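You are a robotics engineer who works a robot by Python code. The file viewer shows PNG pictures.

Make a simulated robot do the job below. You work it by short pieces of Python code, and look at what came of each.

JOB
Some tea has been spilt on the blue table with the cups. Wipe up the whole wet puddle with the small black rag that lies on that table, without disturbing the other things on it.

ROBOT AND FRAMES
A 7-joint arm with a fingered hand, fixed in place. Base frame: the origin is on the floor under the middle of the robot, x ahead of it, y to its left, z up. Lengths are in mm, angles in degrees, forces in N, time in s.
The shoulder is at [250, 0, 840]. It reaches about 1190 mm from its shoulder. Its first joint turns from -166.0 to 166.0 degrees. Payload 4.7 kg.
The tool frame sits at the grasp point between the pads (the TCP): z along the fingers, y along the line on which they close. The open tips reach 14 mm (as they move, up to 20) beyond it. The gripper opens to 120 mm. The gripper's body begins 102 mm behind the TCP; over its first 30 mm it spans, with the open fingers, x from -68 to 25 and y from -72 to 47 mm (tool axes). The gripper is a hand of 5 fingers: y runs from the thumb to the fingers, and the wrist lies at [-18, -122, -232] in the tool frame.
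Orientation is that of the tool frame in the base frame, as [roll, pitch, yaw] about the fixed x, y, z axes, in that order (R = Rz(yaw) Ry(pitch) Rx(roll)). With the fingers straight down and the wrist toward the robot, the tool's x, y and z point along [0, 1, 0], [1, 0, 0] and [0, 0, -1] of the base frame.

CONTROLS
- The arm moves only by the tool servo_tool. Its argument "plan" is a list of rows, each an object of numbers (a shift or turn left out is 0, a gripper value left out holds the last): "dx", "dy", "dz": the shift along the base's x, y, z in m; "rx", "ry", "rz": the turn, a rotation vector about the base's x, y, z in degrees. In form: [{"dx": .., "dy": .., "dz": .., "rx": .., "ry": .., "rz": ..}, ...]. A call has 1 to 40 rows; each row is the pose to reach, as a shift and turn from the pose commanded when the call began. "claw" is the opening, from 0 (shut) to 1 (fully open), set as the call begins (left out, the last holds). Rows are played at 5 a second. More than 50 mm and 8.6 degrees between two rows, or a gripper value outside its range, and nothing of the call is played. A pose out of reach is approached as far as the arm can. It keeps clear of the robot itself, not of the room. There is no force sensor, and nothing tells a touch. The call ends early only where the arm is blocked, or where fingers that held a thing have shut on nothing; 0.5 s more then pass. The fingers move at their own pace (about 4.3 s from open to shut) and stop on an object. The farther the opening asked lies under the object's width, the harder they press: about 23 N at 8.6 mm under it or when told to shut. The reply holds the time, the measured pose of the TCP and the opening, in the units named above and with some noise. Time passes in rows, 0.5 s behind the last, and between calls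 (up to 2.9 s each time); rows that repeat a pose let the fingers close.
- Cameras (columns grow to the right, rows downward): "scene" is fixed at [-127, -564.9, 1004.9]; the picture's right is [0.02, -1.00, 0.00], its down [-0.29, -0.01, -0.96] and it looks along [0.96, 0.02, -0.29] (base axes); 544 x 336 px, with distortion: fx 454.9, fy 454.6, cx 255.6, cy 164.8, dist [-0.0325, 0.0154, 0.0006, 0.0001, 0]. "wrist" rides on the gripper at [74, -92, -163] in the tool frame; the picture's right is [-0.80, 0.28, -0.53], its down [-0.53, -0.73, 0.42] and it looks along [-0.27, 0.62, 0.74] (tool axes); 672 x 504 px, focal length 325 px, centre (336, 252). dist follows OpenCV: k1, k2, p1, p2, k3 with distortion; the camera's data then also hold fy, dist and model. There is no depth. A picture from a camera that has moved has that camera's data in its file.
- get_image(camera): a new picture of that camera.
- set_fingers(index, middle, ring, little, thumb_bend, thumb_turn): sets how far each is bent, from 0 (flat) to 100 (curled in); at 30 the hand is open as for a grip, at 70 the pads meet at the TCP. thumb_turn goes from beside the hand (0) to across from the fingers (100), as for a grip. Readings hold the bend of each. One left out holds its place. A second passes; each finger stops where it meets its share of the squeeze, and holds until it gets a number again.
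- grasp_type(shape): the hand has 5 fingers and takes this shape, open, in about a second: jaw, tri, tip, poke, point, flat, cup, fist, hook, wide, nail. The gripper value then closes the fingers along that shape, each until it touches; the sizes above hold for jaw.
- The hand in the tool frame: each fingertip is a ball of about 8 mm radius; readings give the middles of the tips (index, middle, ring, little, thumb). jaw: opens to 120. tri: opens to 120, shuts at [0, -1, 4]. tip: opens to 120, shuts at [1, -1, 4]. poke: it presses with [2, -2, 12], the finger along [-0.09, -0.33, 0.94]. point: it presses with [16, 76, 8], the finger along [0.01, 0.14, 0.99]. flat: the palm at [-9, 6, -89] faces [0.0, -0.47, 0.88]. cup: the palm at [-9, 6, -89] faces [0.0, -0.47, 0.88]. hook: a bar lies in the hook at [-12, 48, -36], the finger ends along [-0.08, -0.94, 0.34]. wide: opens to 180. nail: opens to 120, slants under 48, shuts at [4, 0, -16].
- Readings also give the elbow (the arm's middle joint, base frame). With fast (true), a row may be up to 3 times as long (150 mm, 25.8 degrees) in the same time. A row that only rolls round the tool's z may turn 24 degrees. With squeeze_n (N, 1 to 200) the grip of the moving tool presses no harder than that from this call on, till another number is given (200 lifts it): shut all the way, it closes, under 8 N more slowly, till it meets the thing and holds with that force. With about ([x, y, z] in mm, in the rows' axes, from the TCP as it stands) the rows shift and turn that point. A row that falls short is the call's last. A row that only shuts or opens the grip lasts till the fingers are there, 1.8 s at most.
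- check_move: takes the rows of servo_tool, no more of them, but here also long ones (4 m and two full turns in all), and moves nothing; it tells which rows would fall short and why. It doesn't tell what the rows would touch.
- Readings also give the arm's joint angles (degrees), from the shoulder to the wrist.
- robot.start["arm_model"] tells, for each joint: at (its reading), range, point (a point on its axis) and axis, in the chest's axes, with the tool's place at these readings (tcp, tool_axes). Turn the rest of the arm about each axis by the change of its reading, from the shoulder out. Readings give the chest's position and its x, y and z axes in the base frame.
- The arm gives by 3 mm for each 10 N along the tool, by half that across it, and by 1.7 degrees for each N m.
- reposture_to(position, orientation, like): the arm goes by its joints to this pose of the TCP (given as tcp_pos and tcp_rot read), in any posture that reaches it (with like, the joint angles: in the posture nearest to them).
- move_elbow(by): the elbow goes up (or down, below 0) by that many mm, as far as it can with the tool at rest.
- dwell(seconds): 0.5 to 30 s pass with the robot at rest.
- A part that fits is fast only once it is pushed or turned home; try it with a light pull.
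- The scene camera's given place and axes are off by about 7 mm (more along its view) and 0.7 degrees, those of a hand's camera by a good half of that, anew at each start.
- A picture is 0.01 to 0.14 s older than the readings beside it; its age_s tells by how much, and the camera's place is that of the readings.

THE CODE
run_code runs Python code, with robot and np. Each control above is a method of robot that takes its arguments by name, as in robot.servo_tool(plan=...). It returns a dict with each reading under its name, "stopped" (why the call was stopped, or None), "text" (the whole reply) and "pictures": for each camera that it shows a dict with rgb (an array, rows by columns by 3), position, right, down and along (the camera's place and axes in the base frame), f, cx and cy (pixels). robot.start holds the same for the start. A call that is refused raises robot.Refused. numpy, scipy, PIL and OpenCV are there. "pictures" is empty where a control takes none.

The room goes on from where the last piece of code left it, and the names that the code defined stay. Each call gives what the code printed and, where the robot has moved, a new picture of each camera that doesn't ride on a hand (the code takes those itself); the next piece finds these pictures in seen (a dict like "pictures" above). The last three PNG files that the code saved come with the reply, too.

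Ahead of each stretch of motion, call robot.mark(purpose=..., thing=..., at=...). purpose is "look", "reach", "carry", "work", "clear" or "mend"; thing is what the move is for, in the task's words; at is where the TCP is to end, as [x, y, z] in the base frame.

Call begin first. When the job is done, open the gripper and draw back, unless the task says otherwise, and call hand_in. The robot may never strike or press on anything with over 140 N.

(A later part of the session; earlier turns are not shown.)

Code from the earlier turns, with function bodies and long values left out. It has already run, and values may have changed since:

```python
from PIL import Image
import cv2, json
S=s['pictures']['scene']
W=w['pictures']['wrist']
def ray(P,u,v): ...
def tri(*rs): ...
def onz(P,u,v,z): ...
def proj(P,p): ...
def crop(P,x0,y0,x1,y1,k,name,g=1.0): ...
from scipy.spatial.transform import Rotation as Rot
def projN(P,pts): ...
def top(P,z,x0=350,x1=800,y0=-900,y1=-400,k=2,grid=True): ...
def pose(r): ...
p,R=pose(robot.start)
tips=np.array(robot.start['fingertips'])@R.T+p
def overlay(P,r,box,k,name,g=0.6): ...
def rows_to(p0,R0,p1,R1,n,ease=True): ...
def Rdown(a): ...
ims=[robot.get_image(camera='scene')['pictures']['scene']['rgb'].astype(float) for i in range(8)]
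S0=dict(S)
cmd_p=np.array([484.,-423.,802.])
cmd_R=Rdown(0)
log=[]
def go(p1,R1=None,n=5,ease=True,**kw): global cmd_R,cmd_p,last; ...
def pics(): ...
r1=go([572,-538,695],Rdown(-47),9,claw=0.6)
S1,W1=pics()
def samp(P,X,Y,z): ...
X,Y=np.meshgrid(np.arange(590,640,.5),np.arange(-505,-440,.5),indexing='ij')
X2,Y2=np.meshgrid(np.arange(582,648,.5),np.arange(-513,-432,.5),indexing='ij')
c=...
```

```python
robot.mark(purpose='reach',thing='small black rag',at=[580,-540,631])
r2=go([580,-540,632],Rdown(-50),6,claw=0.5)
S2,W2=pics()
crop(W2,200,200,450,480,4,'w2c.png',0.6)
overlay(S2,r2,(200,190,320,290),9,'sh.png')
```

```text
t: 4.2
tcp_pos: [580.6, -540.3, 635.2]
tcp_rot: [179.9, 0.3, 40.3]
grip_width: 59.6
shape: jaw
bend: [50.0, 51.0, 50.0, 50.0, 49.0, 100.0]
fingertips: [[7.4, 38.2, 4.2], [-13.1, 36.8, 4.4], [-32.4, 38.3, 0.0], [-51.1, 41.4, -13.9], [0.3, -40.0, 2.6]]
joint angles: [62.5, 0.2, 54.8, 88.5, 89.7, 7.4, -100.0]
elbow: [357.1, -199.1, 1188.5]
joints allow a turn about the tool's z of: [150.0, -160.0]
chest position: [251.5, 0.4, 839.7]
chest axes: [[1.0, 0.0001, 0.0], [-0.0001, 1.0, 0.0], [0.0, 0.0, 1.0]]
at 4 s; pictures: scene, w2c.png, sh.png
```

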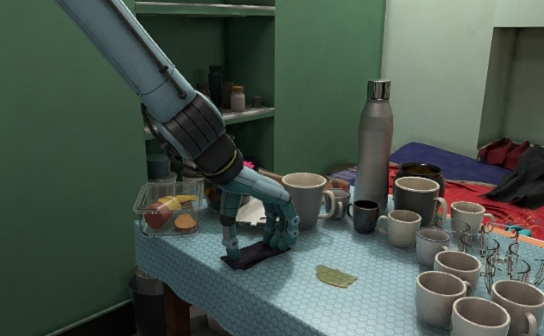

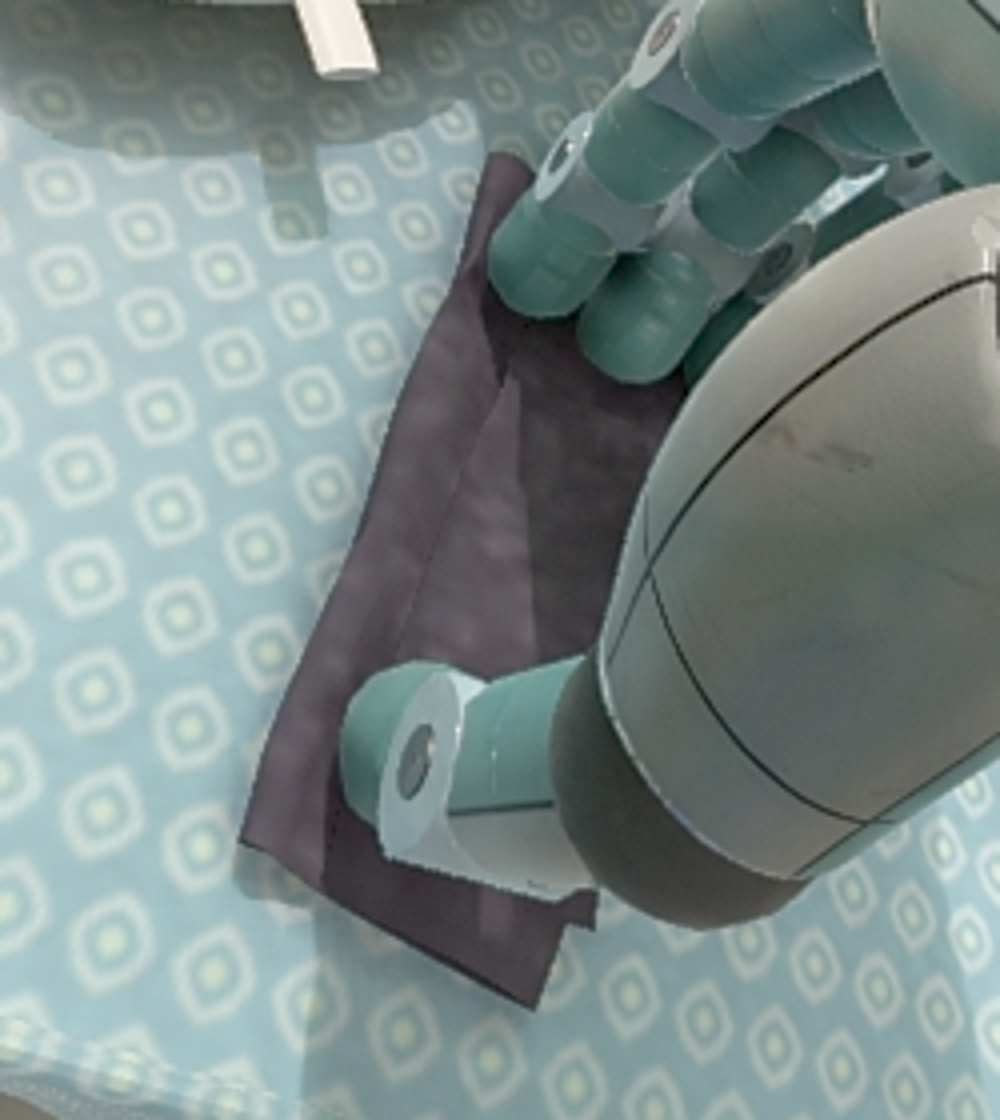

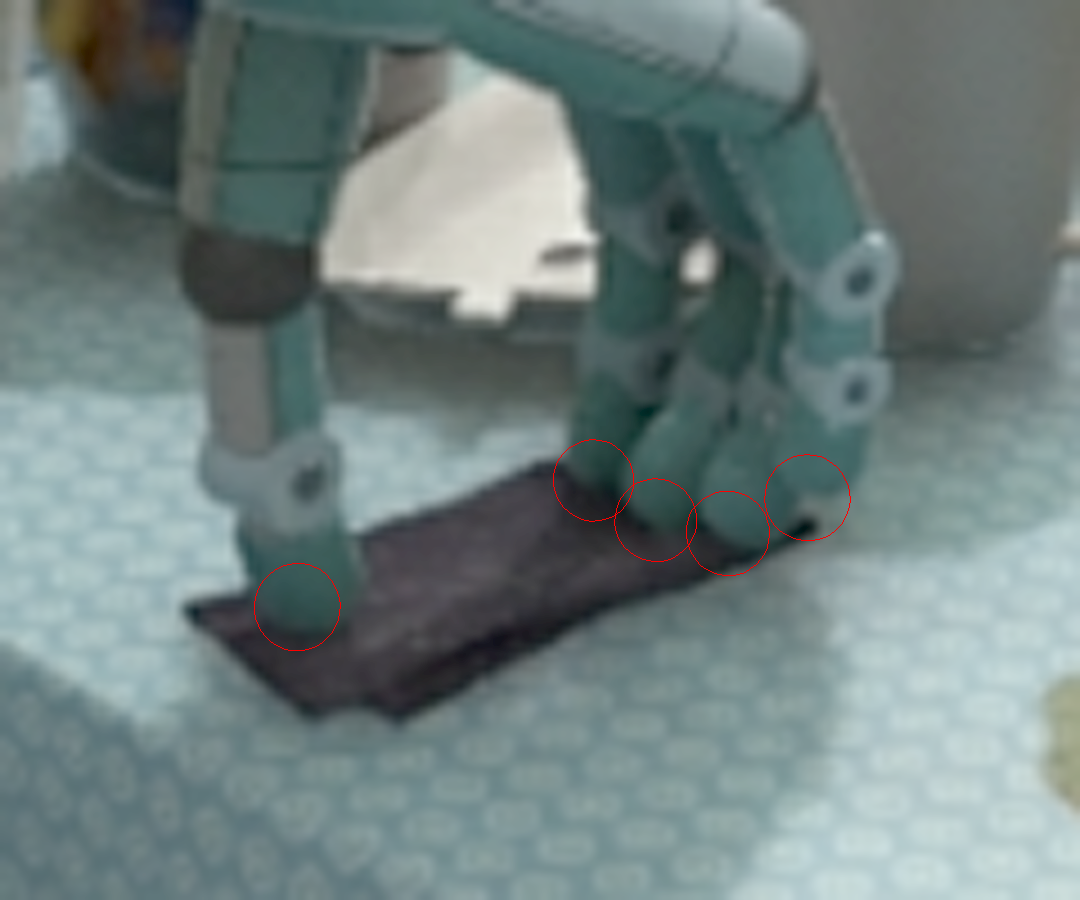

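```python
r3=go([580,-540,633],None,11,claw=0.0)
S3,W3=pics()
crop(W3,200,200,450,480,4,'w2c.png',0.6)
overlay(S3,r3,(200,190,320,290),9,'sh.png')
```

```text
t: 9.6
tcp_pos: [581.0, -541.0, 635.2]
tcp_rot: [-180.0, 0.2, 40.3]
grip_width: 0.1
shape: jaw
bend: [67.0, 71.0, 71.0, 71.0, 70.0, 100.0]
fingertips: [[3.1, 6.9, 6.5], [-13.6, 4.3, 5.3], [-33.4, 1.9, 0.6], [-51.4, 4.0, -14.3], [-1.7, -9.1, 3.7]]
joint angles: [62.4, 0.5, 54.2, 88.8, 89.4, 7.4, -99.8]
elbow: [357.2, -200.0, 1191.9]
joints allow a turn about the tool's z of: [150.0, -160.0]
chest position: [251.5, 0.4, 839.7]
chest axes: [[1.0, 0.0, 0.0], [0.0, 1.0, -0.0001], [0.0, 0.0001, 1.0]]
at 10 s; pictures: scene, w2c.png, sh.png
```

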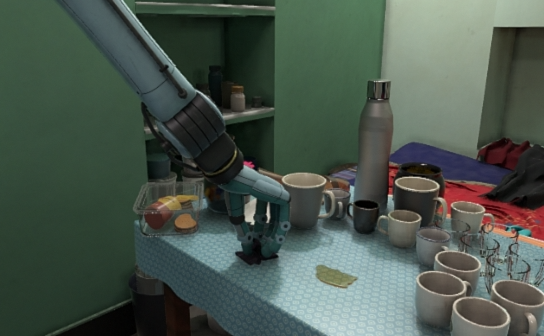

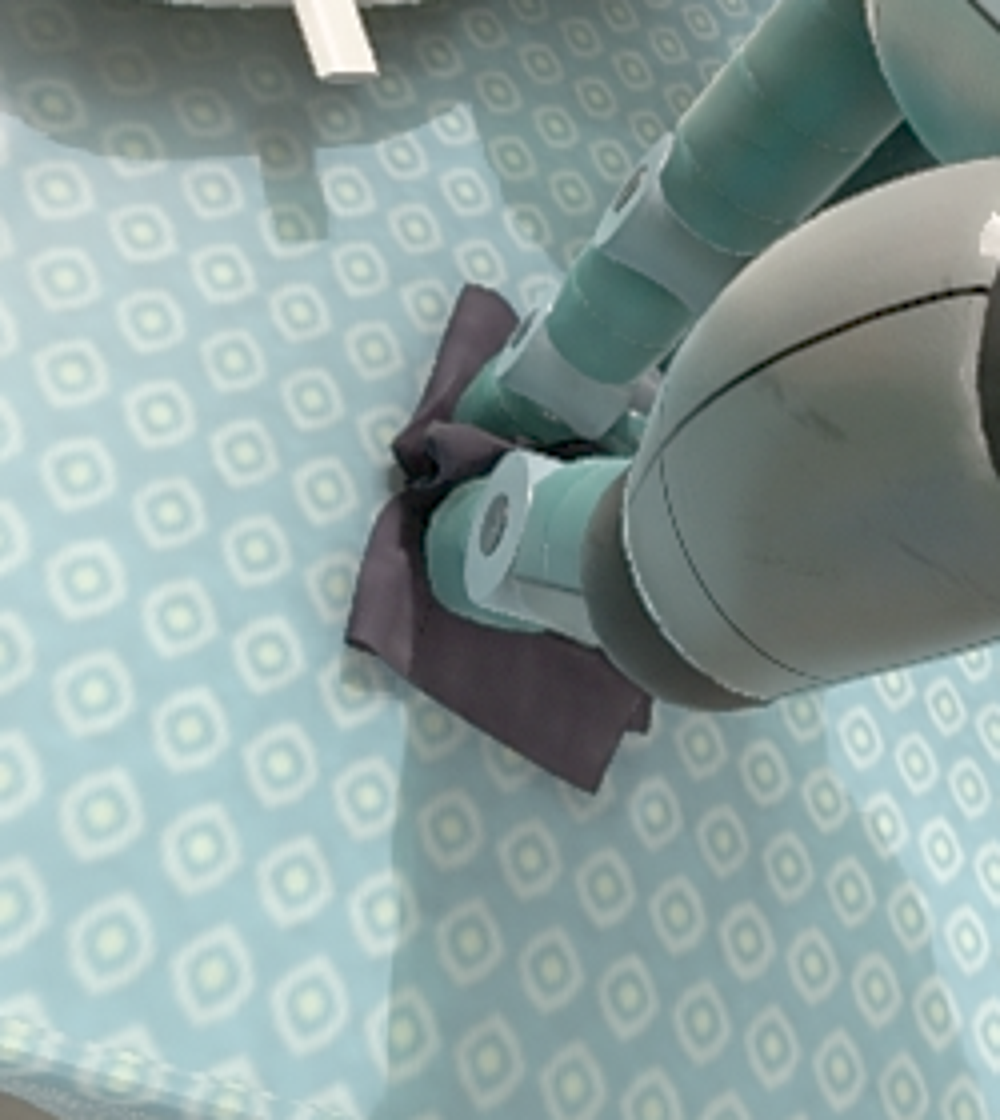

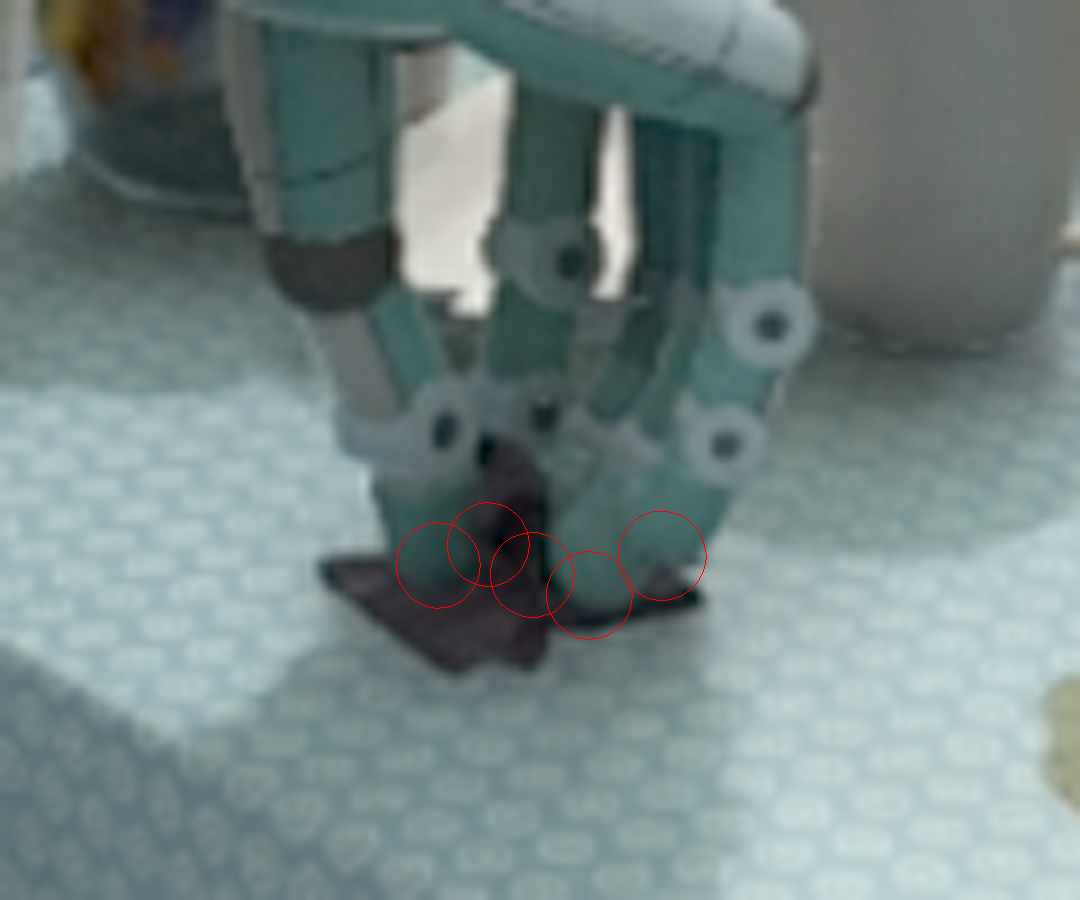

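```python
from scipy.optimize import least_squares
# refine scene camera from points triangulated by wrist views and fingertips
ZT=615
pairs=[(tri(ray(W1,224,398),ray(W,312.5,334))[0]+[0,0,1.5],(662/3-.5,772/3-.5)),
       (np.array([517.9,-509.7,620]),(700/3-.5,808/3-.5)),
       (np.array([652.9,-532.6,636]),(750/3-.5,675/3-.5))]
for a,b in [((955,797),(823,812)),((1040,862),(850,946)),((1072,835),(879,905))]:
    pairs.append((onz(W,b[0]/2-.5,b[1]/2-.5,ZT),(a[0]/3-.5,a[1]/3-.5)))
pairs.append((tri(ray(W1,149,6),ray(W,396,176))[0],(688/3-.5,495/3-.5)))
pairs+= [(tips[1],(183.9,158.8)),(tips[2],(196.8,155.8)),(tips[4],(155.6,188.8))]
def adj(P,x):
    Q=dict(P);Rr=Rot.from_rotvec(x[3:],degrees=True).as_matrix()
    Q['position']=P['position']+x[:3]
    for k in('right','down','along'):Q[k]=Rr@P[k]
    return Q
f=lambda x:np.concatenate([proj(adj(S,x),a)-b for a,b in pairs]+[x[:3]/7,x[3:]/.7])
sol=least_squares(f,np.zeros(6));xs=sol.x;print(xs,sol.fun)
Image.fromarray(top(adj(S0,xs),ZT,350,700,-880,-480,3)).save('ts.png')
Image.fromarray(top(W,ZT,350,700,-880,-480,3)).save('tw.png')
Sc=adj(S0,xs)
for z in (675,685,695):
    print(z,[onz(Sc,u/3,v/3,z) for u,v in[(1248,850),(1323,815),(1323,886),(1398,850)]])
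print([ (onz(W3,200+u/4,200+v/4,620)-pose(r3)[0])@pose(r3)[1] for u,v in [(467,285),(345,637),(597,793),(650,728)]])
```

```text
[-1.6 -0.3 -1.7  0.8  0.6 -0.2] [-0.8  0.9  0.   0.3  0.1 -0.2  0.7  0.1 -0.3  0.7 -0.6 -0.8  0.4  0.1
  0.1 -0.3 -0.1 -0.6  0.5 -0.  -0.2 -0.  -0.2  1.1  0.9 -0.3]
675 [array([ 388.3, -758.2,  675. ]), array([ 416.6, -800.9,  675. ]), array([ 361. , -780.6,  675. ]), array([ 387.6, -822.7,  675. ])]
685 [array([ 372.6, -752.3,  685. ]), array([ 400. , -793.7,  685. ]), array([ 346.1, -774.1,  685. ]), array([ 371.9, -814.9,  685. ])]
695 [array([ 356.8, -746.4,  695. ]), array([ 383.4, -786.5,  695. ]), array([ 331.2, -767.5,  695. ]), array([ 356.2, -807. ,  695. ])]
[array([18.1, 33. , 15.1]), array([ 15.1, -30.2,  15.1]), array([-31.4, -33.3,  15.3]), array([-37.9, -20.5,  15.3])]
at 10 s; pictures: ts.png, tw.png
```

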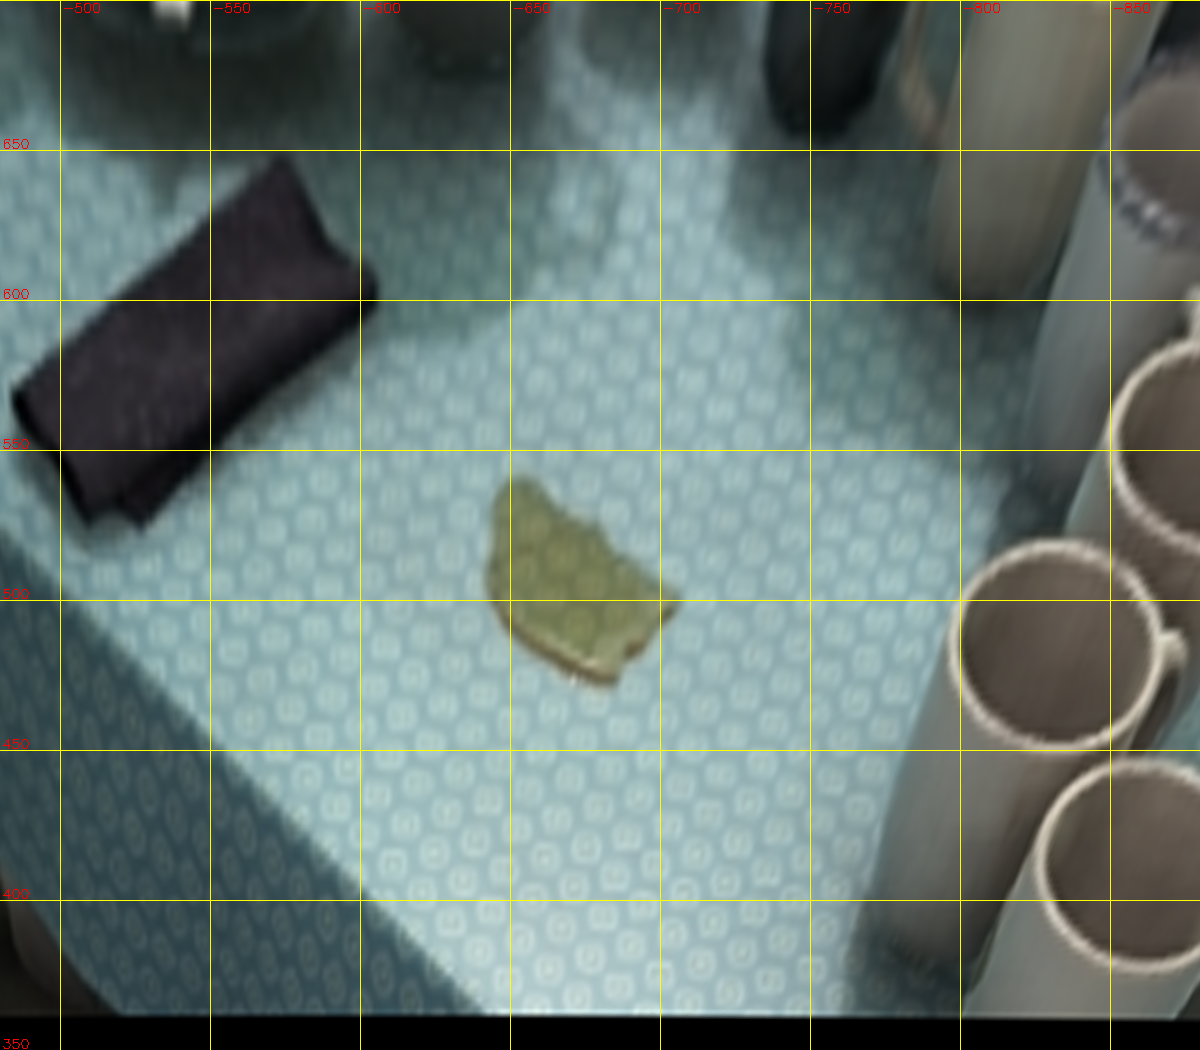

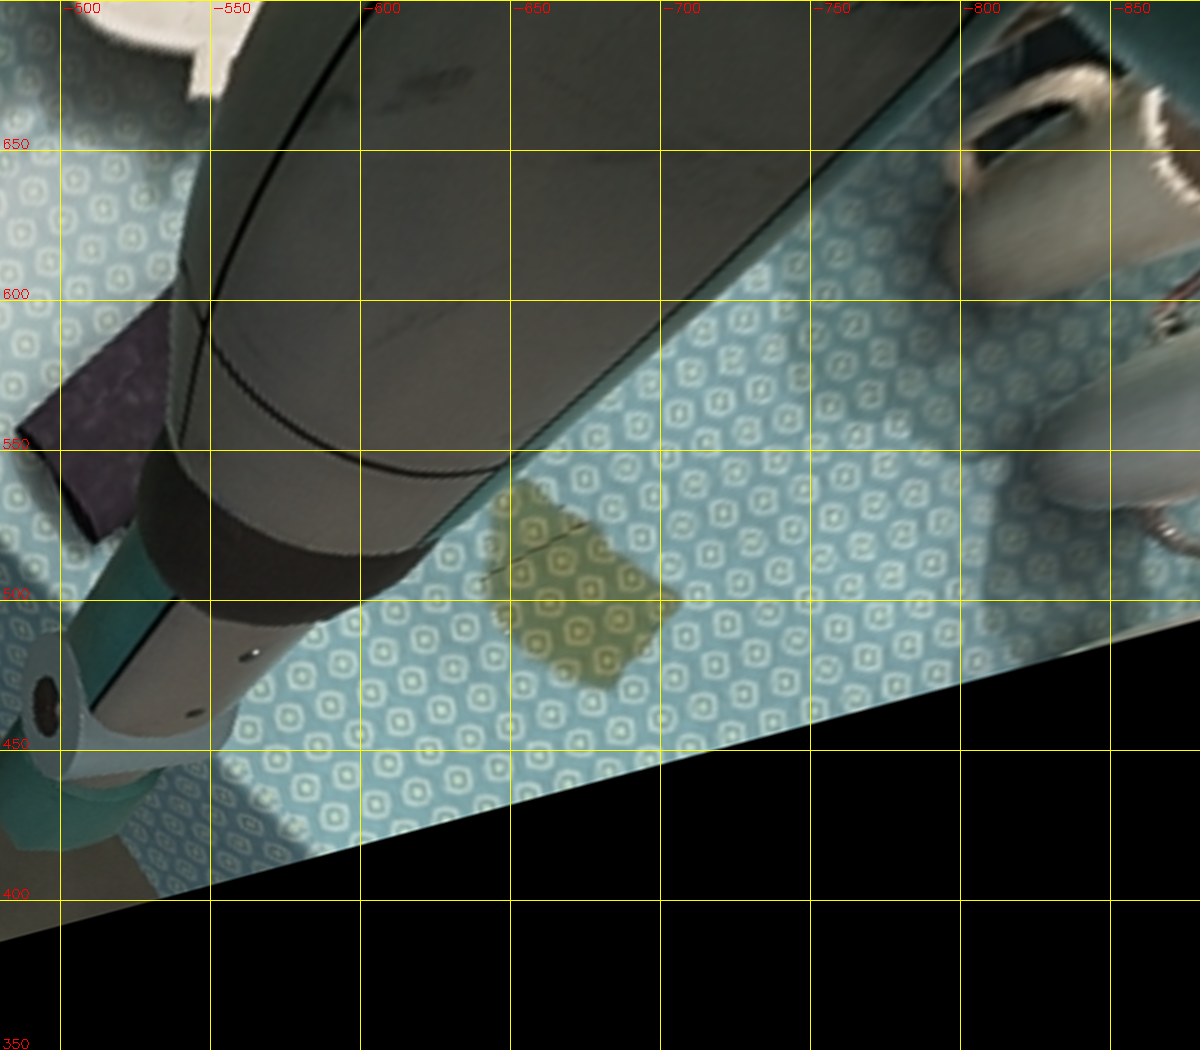

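```python
def path(pts,angs=None,**kw):
    global cmd_p,cmd_R,last
    rows=[]
    for i,q in enumerate(pts):
        R1=cmd_R if angs is None else Rdown(angs[i])
        rv=Rot.from_matrix(R1@cmd_R.T).as_rotvec(degrees=True);d=(np.array(q,float)-cmd_p)/1000
        rows.append(dict(zip(['dx','dy','dz','rx','ry','rz'],map(float,list(d)+list(rv)))))
    r=robot.servo_tool(plan=rows,**kw)
    cmd_p=np.array(pts[-1],float);cmd_R=R1;last=r;log.append((cmd_p.copy(),r));print(r['text'],r['stopped']);return r
robot.mark(purpose='carry',thing='small black rag',at=[562,-614,634])
r4=path([[580,-542,642],[577,-556,651],[572,-577,653],[567,-598,649],[563,-610,641],[562,-614,634]],[-50,-49,-48,-46.5,-45.5,-45])
S4,W4=pics()
crop(W4,200,200,450,480,4,'w2c.png',0.6)
crop(S4,230,200,380,310,8,'sh.png',0.6)
```

```text
t: 11.3
tcp_pos: [563.7, -615.2, 635.7]
tcp_rot: [-179.8, 0.1, 45.0]
grip_width: 0.1
shape: jaw
bend: [67.0, 71.0, 71.0, 71.0, 70.0, 100.0]
fingertips: [[3.1, 6.9, 6.5], [-13.6, 4.3, 5.3], [-33.4, 1.9, 0.6], [-51.4, 4.0, -14.3], [-1.7, -9.1, 3.7]]
joint angles: [68.3, 16.2, 36.5, 90.2, 79.9, 13.9, -98.6]
elbow: [356.9, -267.7, 1187.1]
joints allow a turn about the tool's z of: [160.0, -150.0]
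chest position: [251.5, 0.4, 839.7]
chest axes: [[1.0, 0.0001, 0.0], [-0.0001, 1.0, 0.0], [0.0, 0.0, 1.0]] None
at 11 s; pictures: scene, w2c.png, sh.png
```

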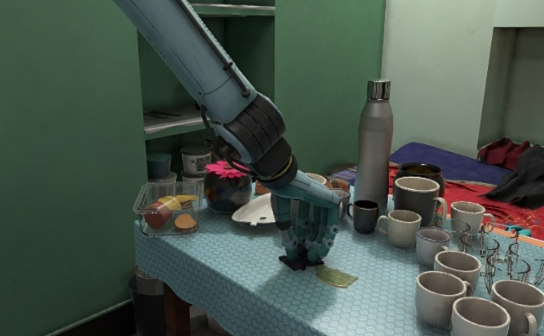

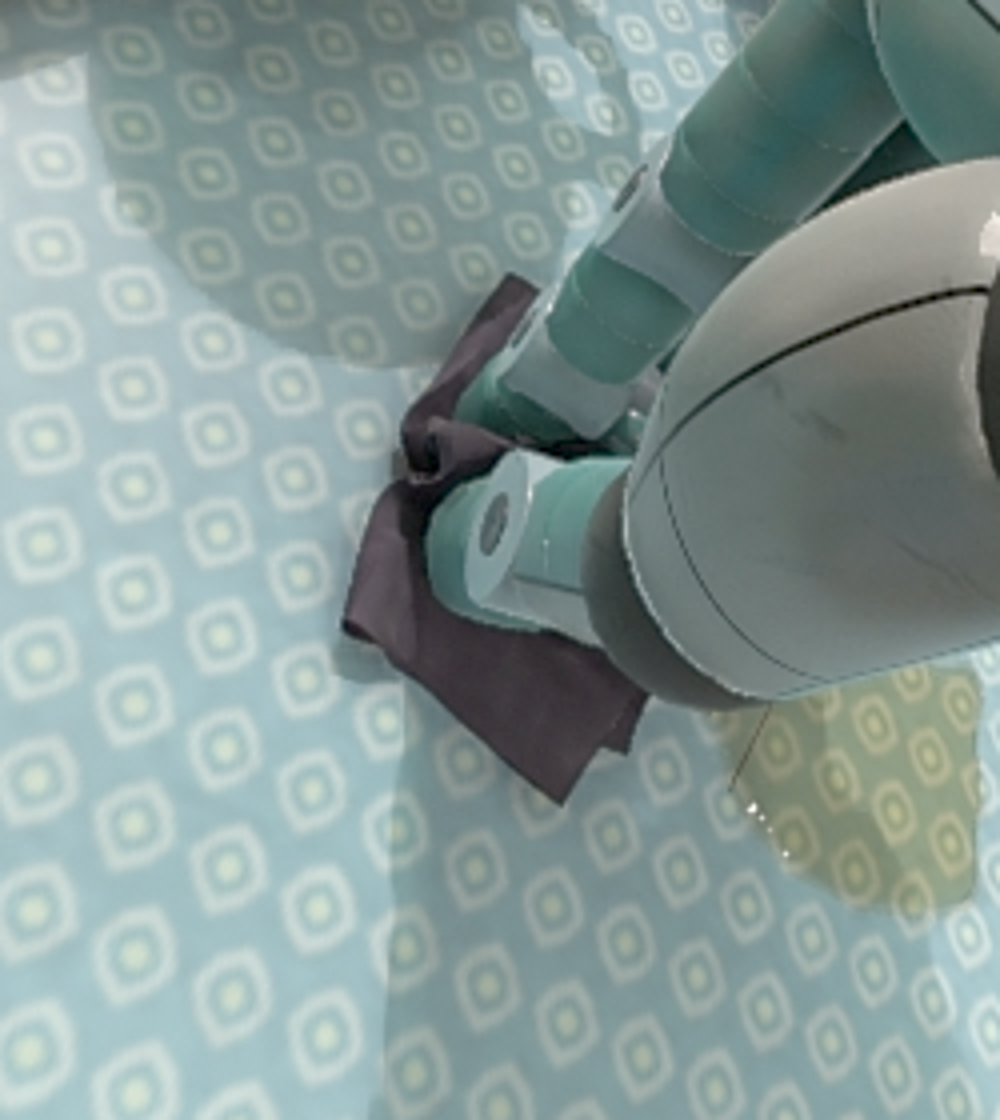

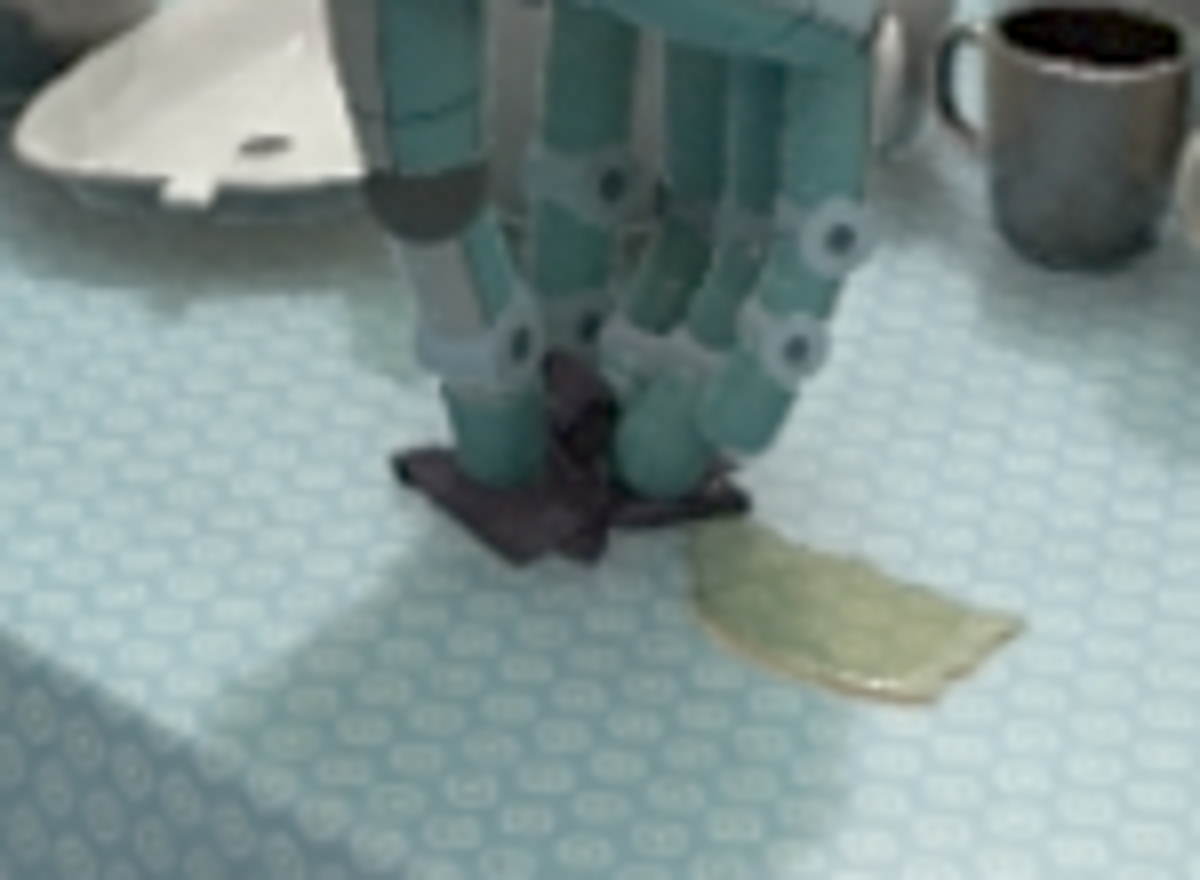

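```python
robot.mark(purpose='work',thing='wet puddle',at=[479,-697,633])
a=np.array([562,-614,633.]);b=np.array([479,-697,633.])
r5=path([a+(b-a)*i/18 for i in range(1,19)],[-45+5*i/18 for i in range(1,19)])
S5,W5=pics()
crop(W5,130,150,480,500,3,'w2c.png',0.8)
crop(S5,280,210,470,336,7,'sh.png',0.7)
```

```text
t: 15.4
tcp_pos: [480.8, -698.1, 634.7]
tcp_rot: [179.7, 0.1, 49.7]
grip_width: 0.1
shape: jaw
bend: [67.0, 71.0, 71.0, 71.0, 70.0, 100.0]
fingertips: [[3.1, 6.9, 6.5], [-13.6, 4.3, 5.3], [-33.4, 1.9, 0.6], [-51.4, 4.0, -14.3], [-1.7, -9.1, 3.7]]
joint angles: [78.8, 24.9, 30.3, 83.8, 66.5, 24.3, -96.8]
elbow: [314.3, -321.5, 1163.2]
joints allow a turn about the tool's z of: [170.0, -140.0]
chest position: [251.5, 0.4, 839.7]
chest axes: [[1.0, 0.0001, 0.0], [-0.0001, 1.0, -0.0001], [0.0, 0.0001, 1.0]] None
at 15 s; pictures: scene, w2c.png, sh.png
```

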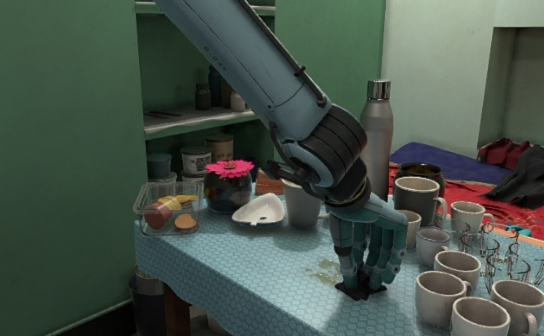

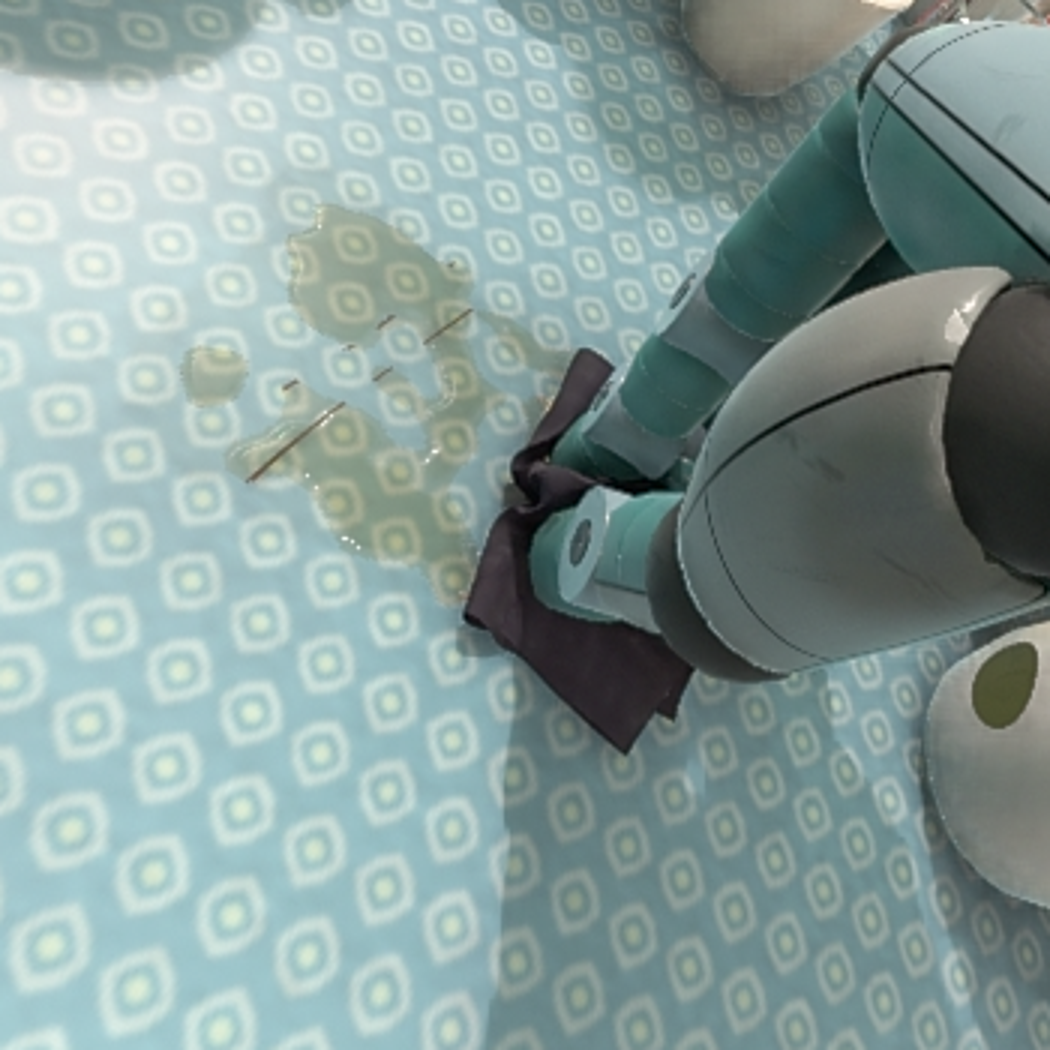

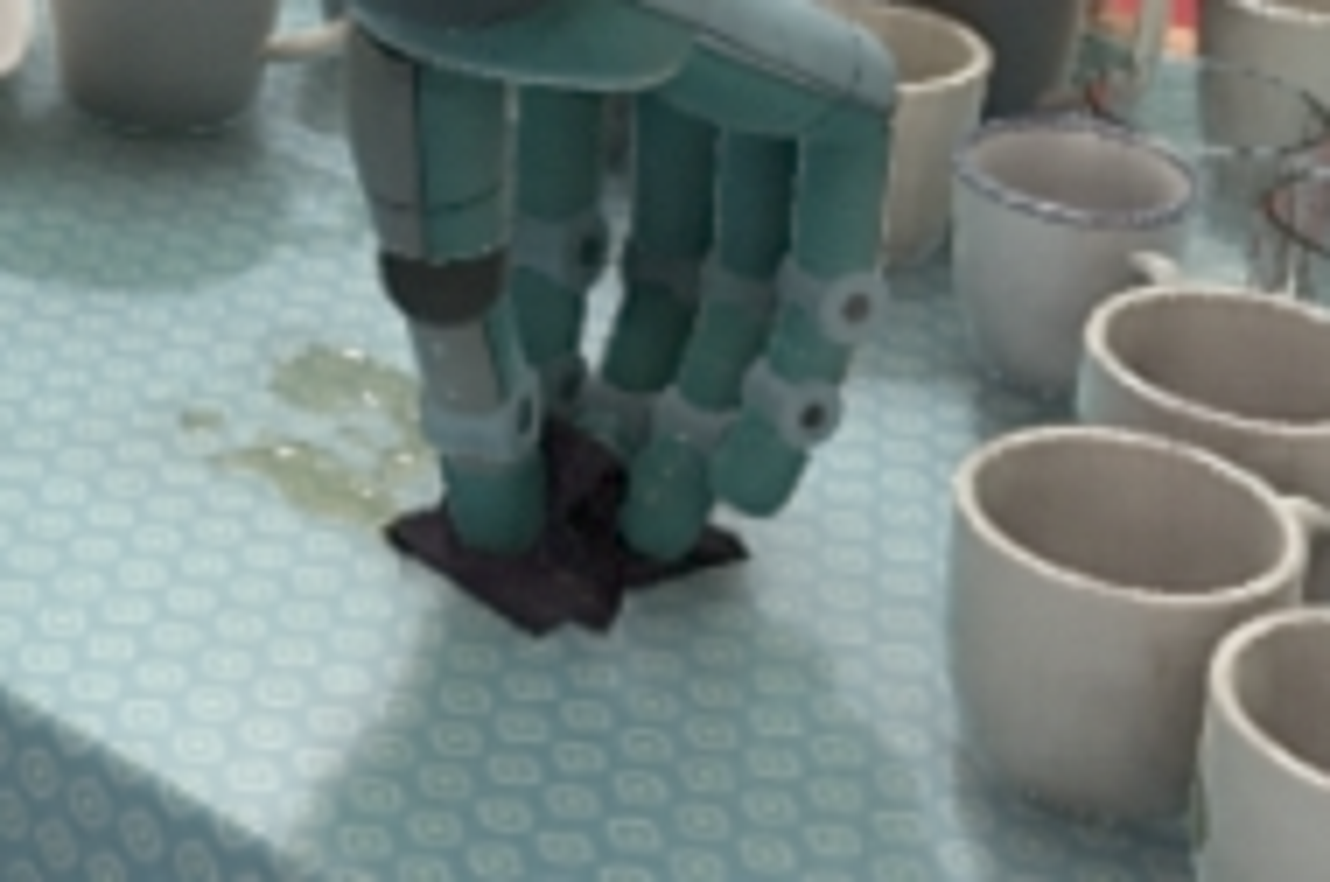

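```python
def wet(im):
    lab=cv2.cvtColor(im,cv2.COLOR_RGB2LAB).astype(np.float32)
    return lab
Image.fromarray(top(W5,ZT,420,620,-780,-570,5)).save('tw.png')
```

```text
at 15 s; pictures: tw.png
```

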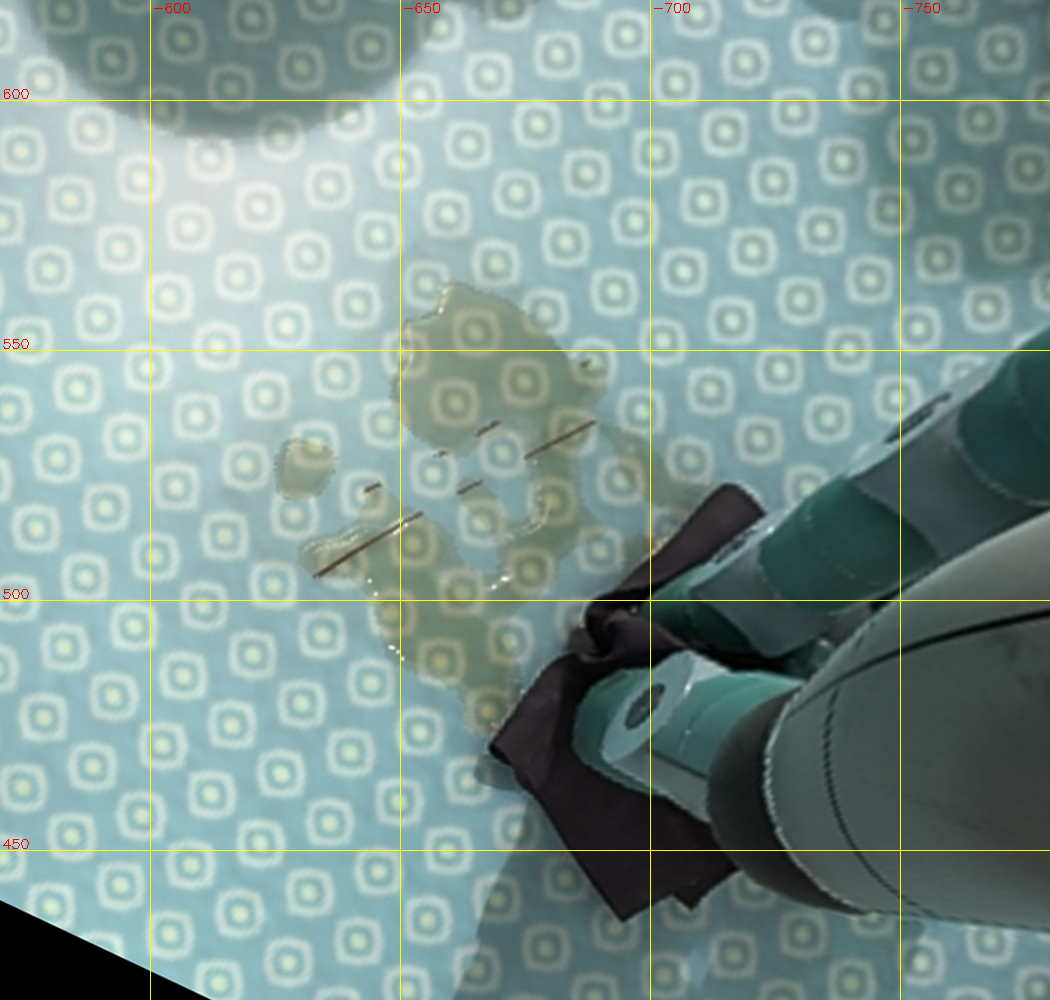

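```python
from scipy.interpolate import splprep,splev
c0=np.array([505,-671.]);U=np.array([.7071,.7071]);V=np.array([.7071,-.7071])
def uvpath(uv,n,z=632.5):
    cur=[(cmd_p[:2]-c0)@U,(cmd_p[:2]-c0)@V]
    uv=np.array([cur]+list(uv),float)
    tck,_=splprep(uv.T,s=0,k=min(2,len(uv)-1));q=np.array(splev(np.linspace(0,1,2000),tck)).T
    L=np.r_[0,np.cumsum(np.linalg.norm(np.diff(q,axis=0),axis=1))];print('len',L[-1],q.min(0),q.max(0))
    ss=np.linspace(0,L[-1],n+1)[1:]
    q=np.stack([np.interp(ss,L,q[:,0]),np.interp(ss,L,q[:,1])],1)
    return [np.r_[c0+a*U+b*V,z] for a,b in q]
pts=uvpath([(-33,14),(-20,22),(20,26),(48,27),(59,15),(59,-8),(48,-18),(0,-19),(-28,-18),(-38,-10)],40)
robot.mark(purpose='work',thing='wet puddle',at=[float(x) for x in pts[-1]])
r6=path(pts)
S6,W6=pics()
Image.fromarray(top(W6,ZT,420,620,-780,-570,5)).save('tw.png')
crop(S6,280,210,470,336,7,'sh.png',0.7)
```

```text
len 244.81761601125632 [-38. -22.] [61.6 28.9]
t: 23.9
tcp_pos: [471.0, -691.5, 635.1]
tcp_rot: [179.8, -0.1, 50.2]
grip_width: 0.1
shape: jaw
bend: [67.0, 71.0, 71.0, 71.0, 70.0, 100.0]
fingertips: [[3.1, 6.9, 6.5], [-13.6, 4.3, 5.3], [-33.4, 1.9, 0.6], [-51.4, 4.0, -14.3], [-1.7, -9.1, 3.7]]
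joint angles: [79.5, 23.7, 31.5, 84.2, 66.8, 24.8, -98.2]
elbow: [306.5, -316.4, 1169.5]
joints allow a turn about the tool's z of: [170.0, -140.0]
chest position: [251.5, 0.4, 839.7]
chest axes: [[1.0, 0.0, 0.0], [0.0, 1.0, -0.0001], [0.0, 0.0001, 1.0]] None
at 24 s; pictures: scene, tw.png, sh.png
```

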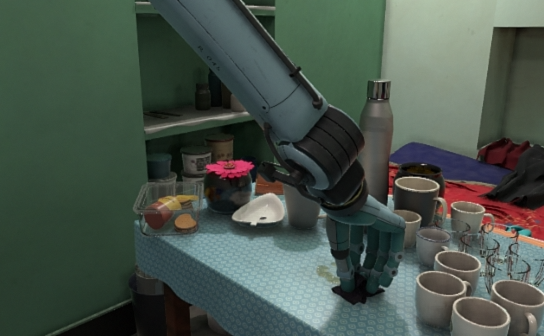

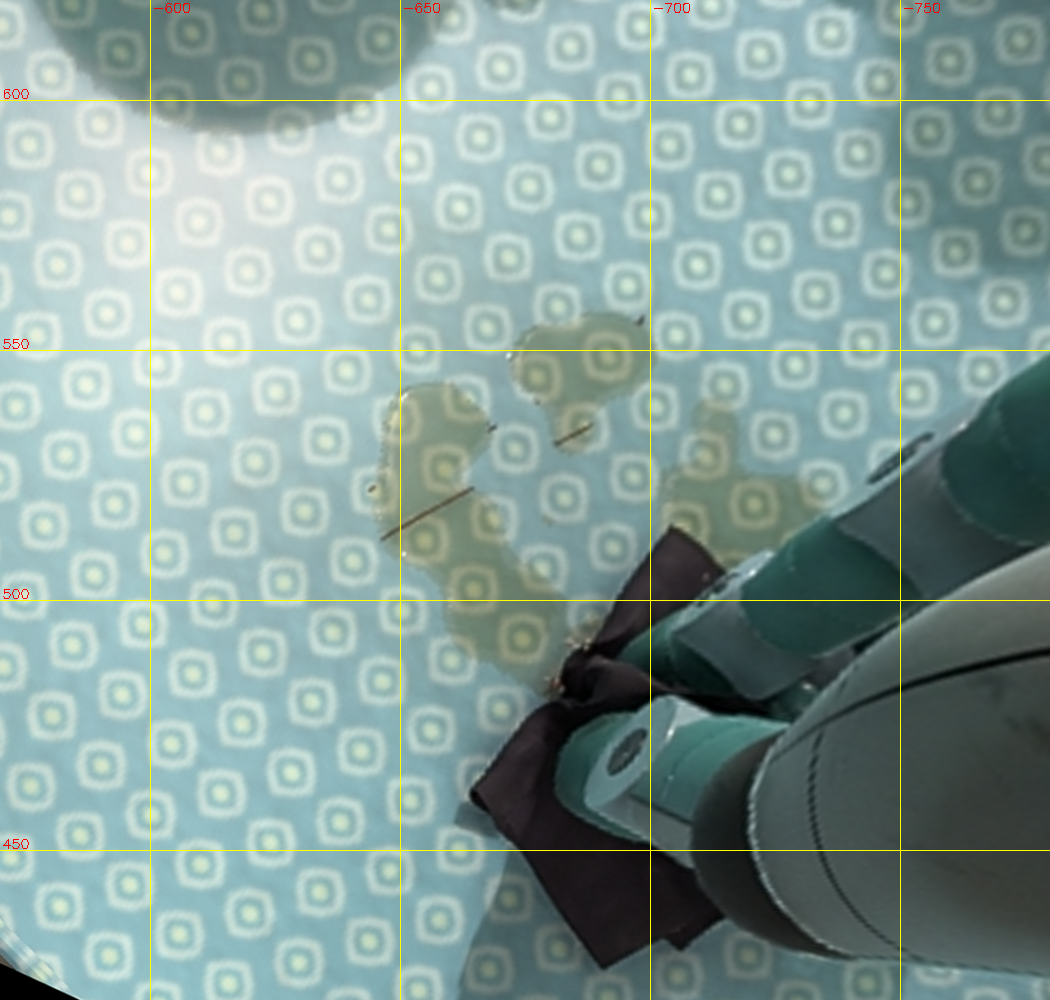

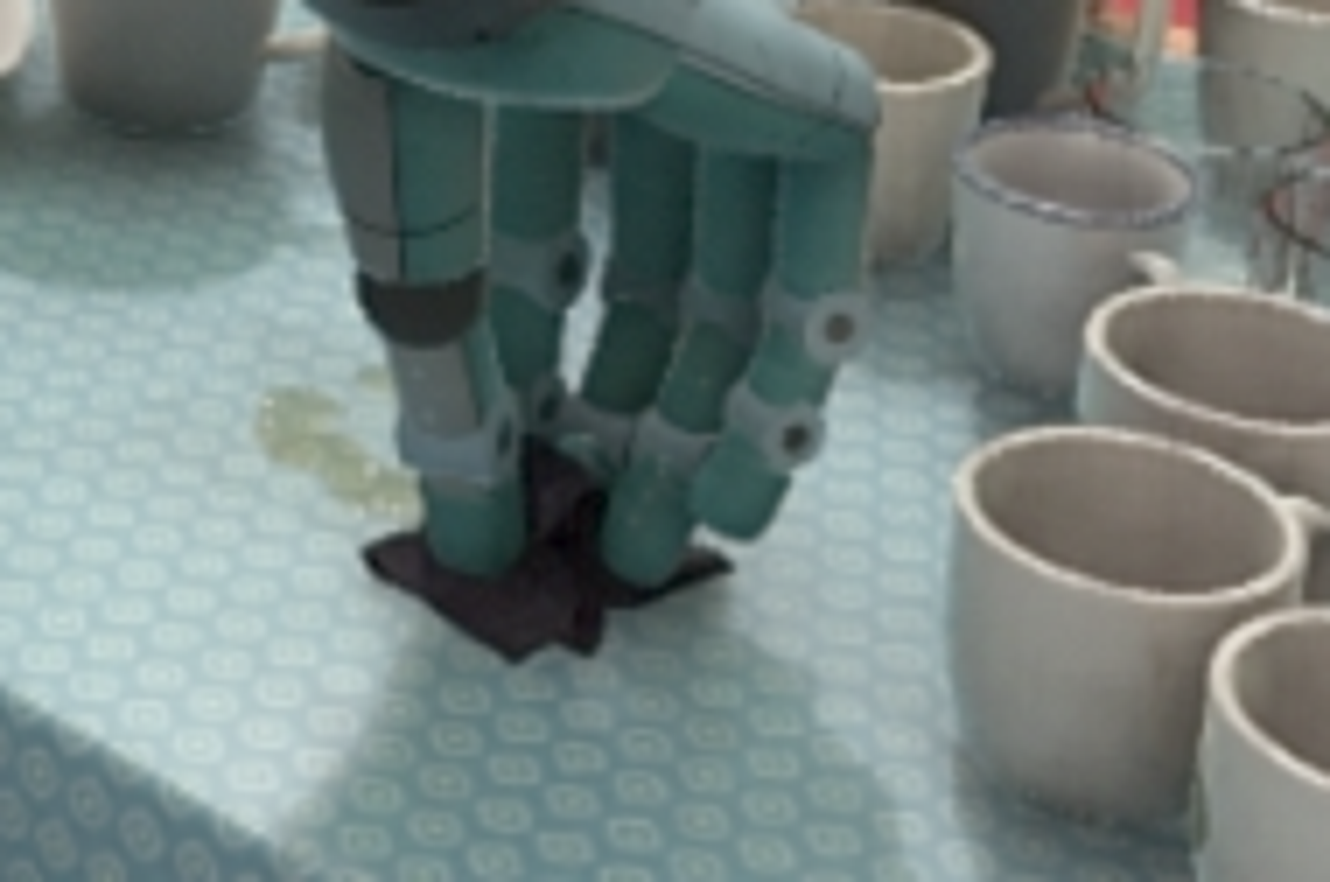

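```python
pts=uvpath([(-25,-4),(0,-3),(25,0),(40,4)],30,z=634.3)
robot.mark(purpose='work',thing='wet puddle',at=[float(x) for x in pts[-1]])
r7=path(pts)
S7,W7=pics()
def avg(cam,n=6):
    Ps=[robot.get_image(camera=cam)['pictures'][cam] for i in range(n)]
    P=dict(Ps[-1]);P['rgb']=np.mean([q['rgb'].astype(float) for q in Ps],0).astype(np.uint8);return P
S7=avg('scene')
Image.fromarray(top(W7,ZT,420,620,-780,-570,5)).save('tw.png')
Image.fromarray(top(adj(S7,xs),ZT,420,620,-780,-570,5)).save('ts.png')
crop(S7,280,210,470,336,7,'sh.png',0.7)
```

```text
len 80.24432067042079 [-38. -10.] [40.  4.]
t: 30.2
tcp_pos: [535.8, -646.3, 634.7]
tcp_rot: [179.8, 0.0, 50.2]
grip_width: 0.1
shape: jaw
bend: [67.0, 71.0, 71.0, 71.0, 70.0, 100.0]
fingertips: [[3.1, 6.9, 6.5], [-13.6, 4.3, 5.3], [-33.4, 1.9, 0.6], [-51.4, 4.0, -14.3], [-1.7, -9.1, 3.7]]
joint angles: [72.7, 20.7, 32.5, 88.4, 73.8, 19.9, -100.1]
elbow: [340.8, -293.6, 1180.3]
joints allow a turn about the tool's z of: [170.0, -140.0]
chest position: [251.5, 0.3, 839.7]
chest axes: [[1.0, 0.0, 0.0], [0.0, 1.0, 0.0001], [0.0, -0.0001, 1.0]] None
at 30 s; pictures: scene, tw.png, ts.png, sh.png
```

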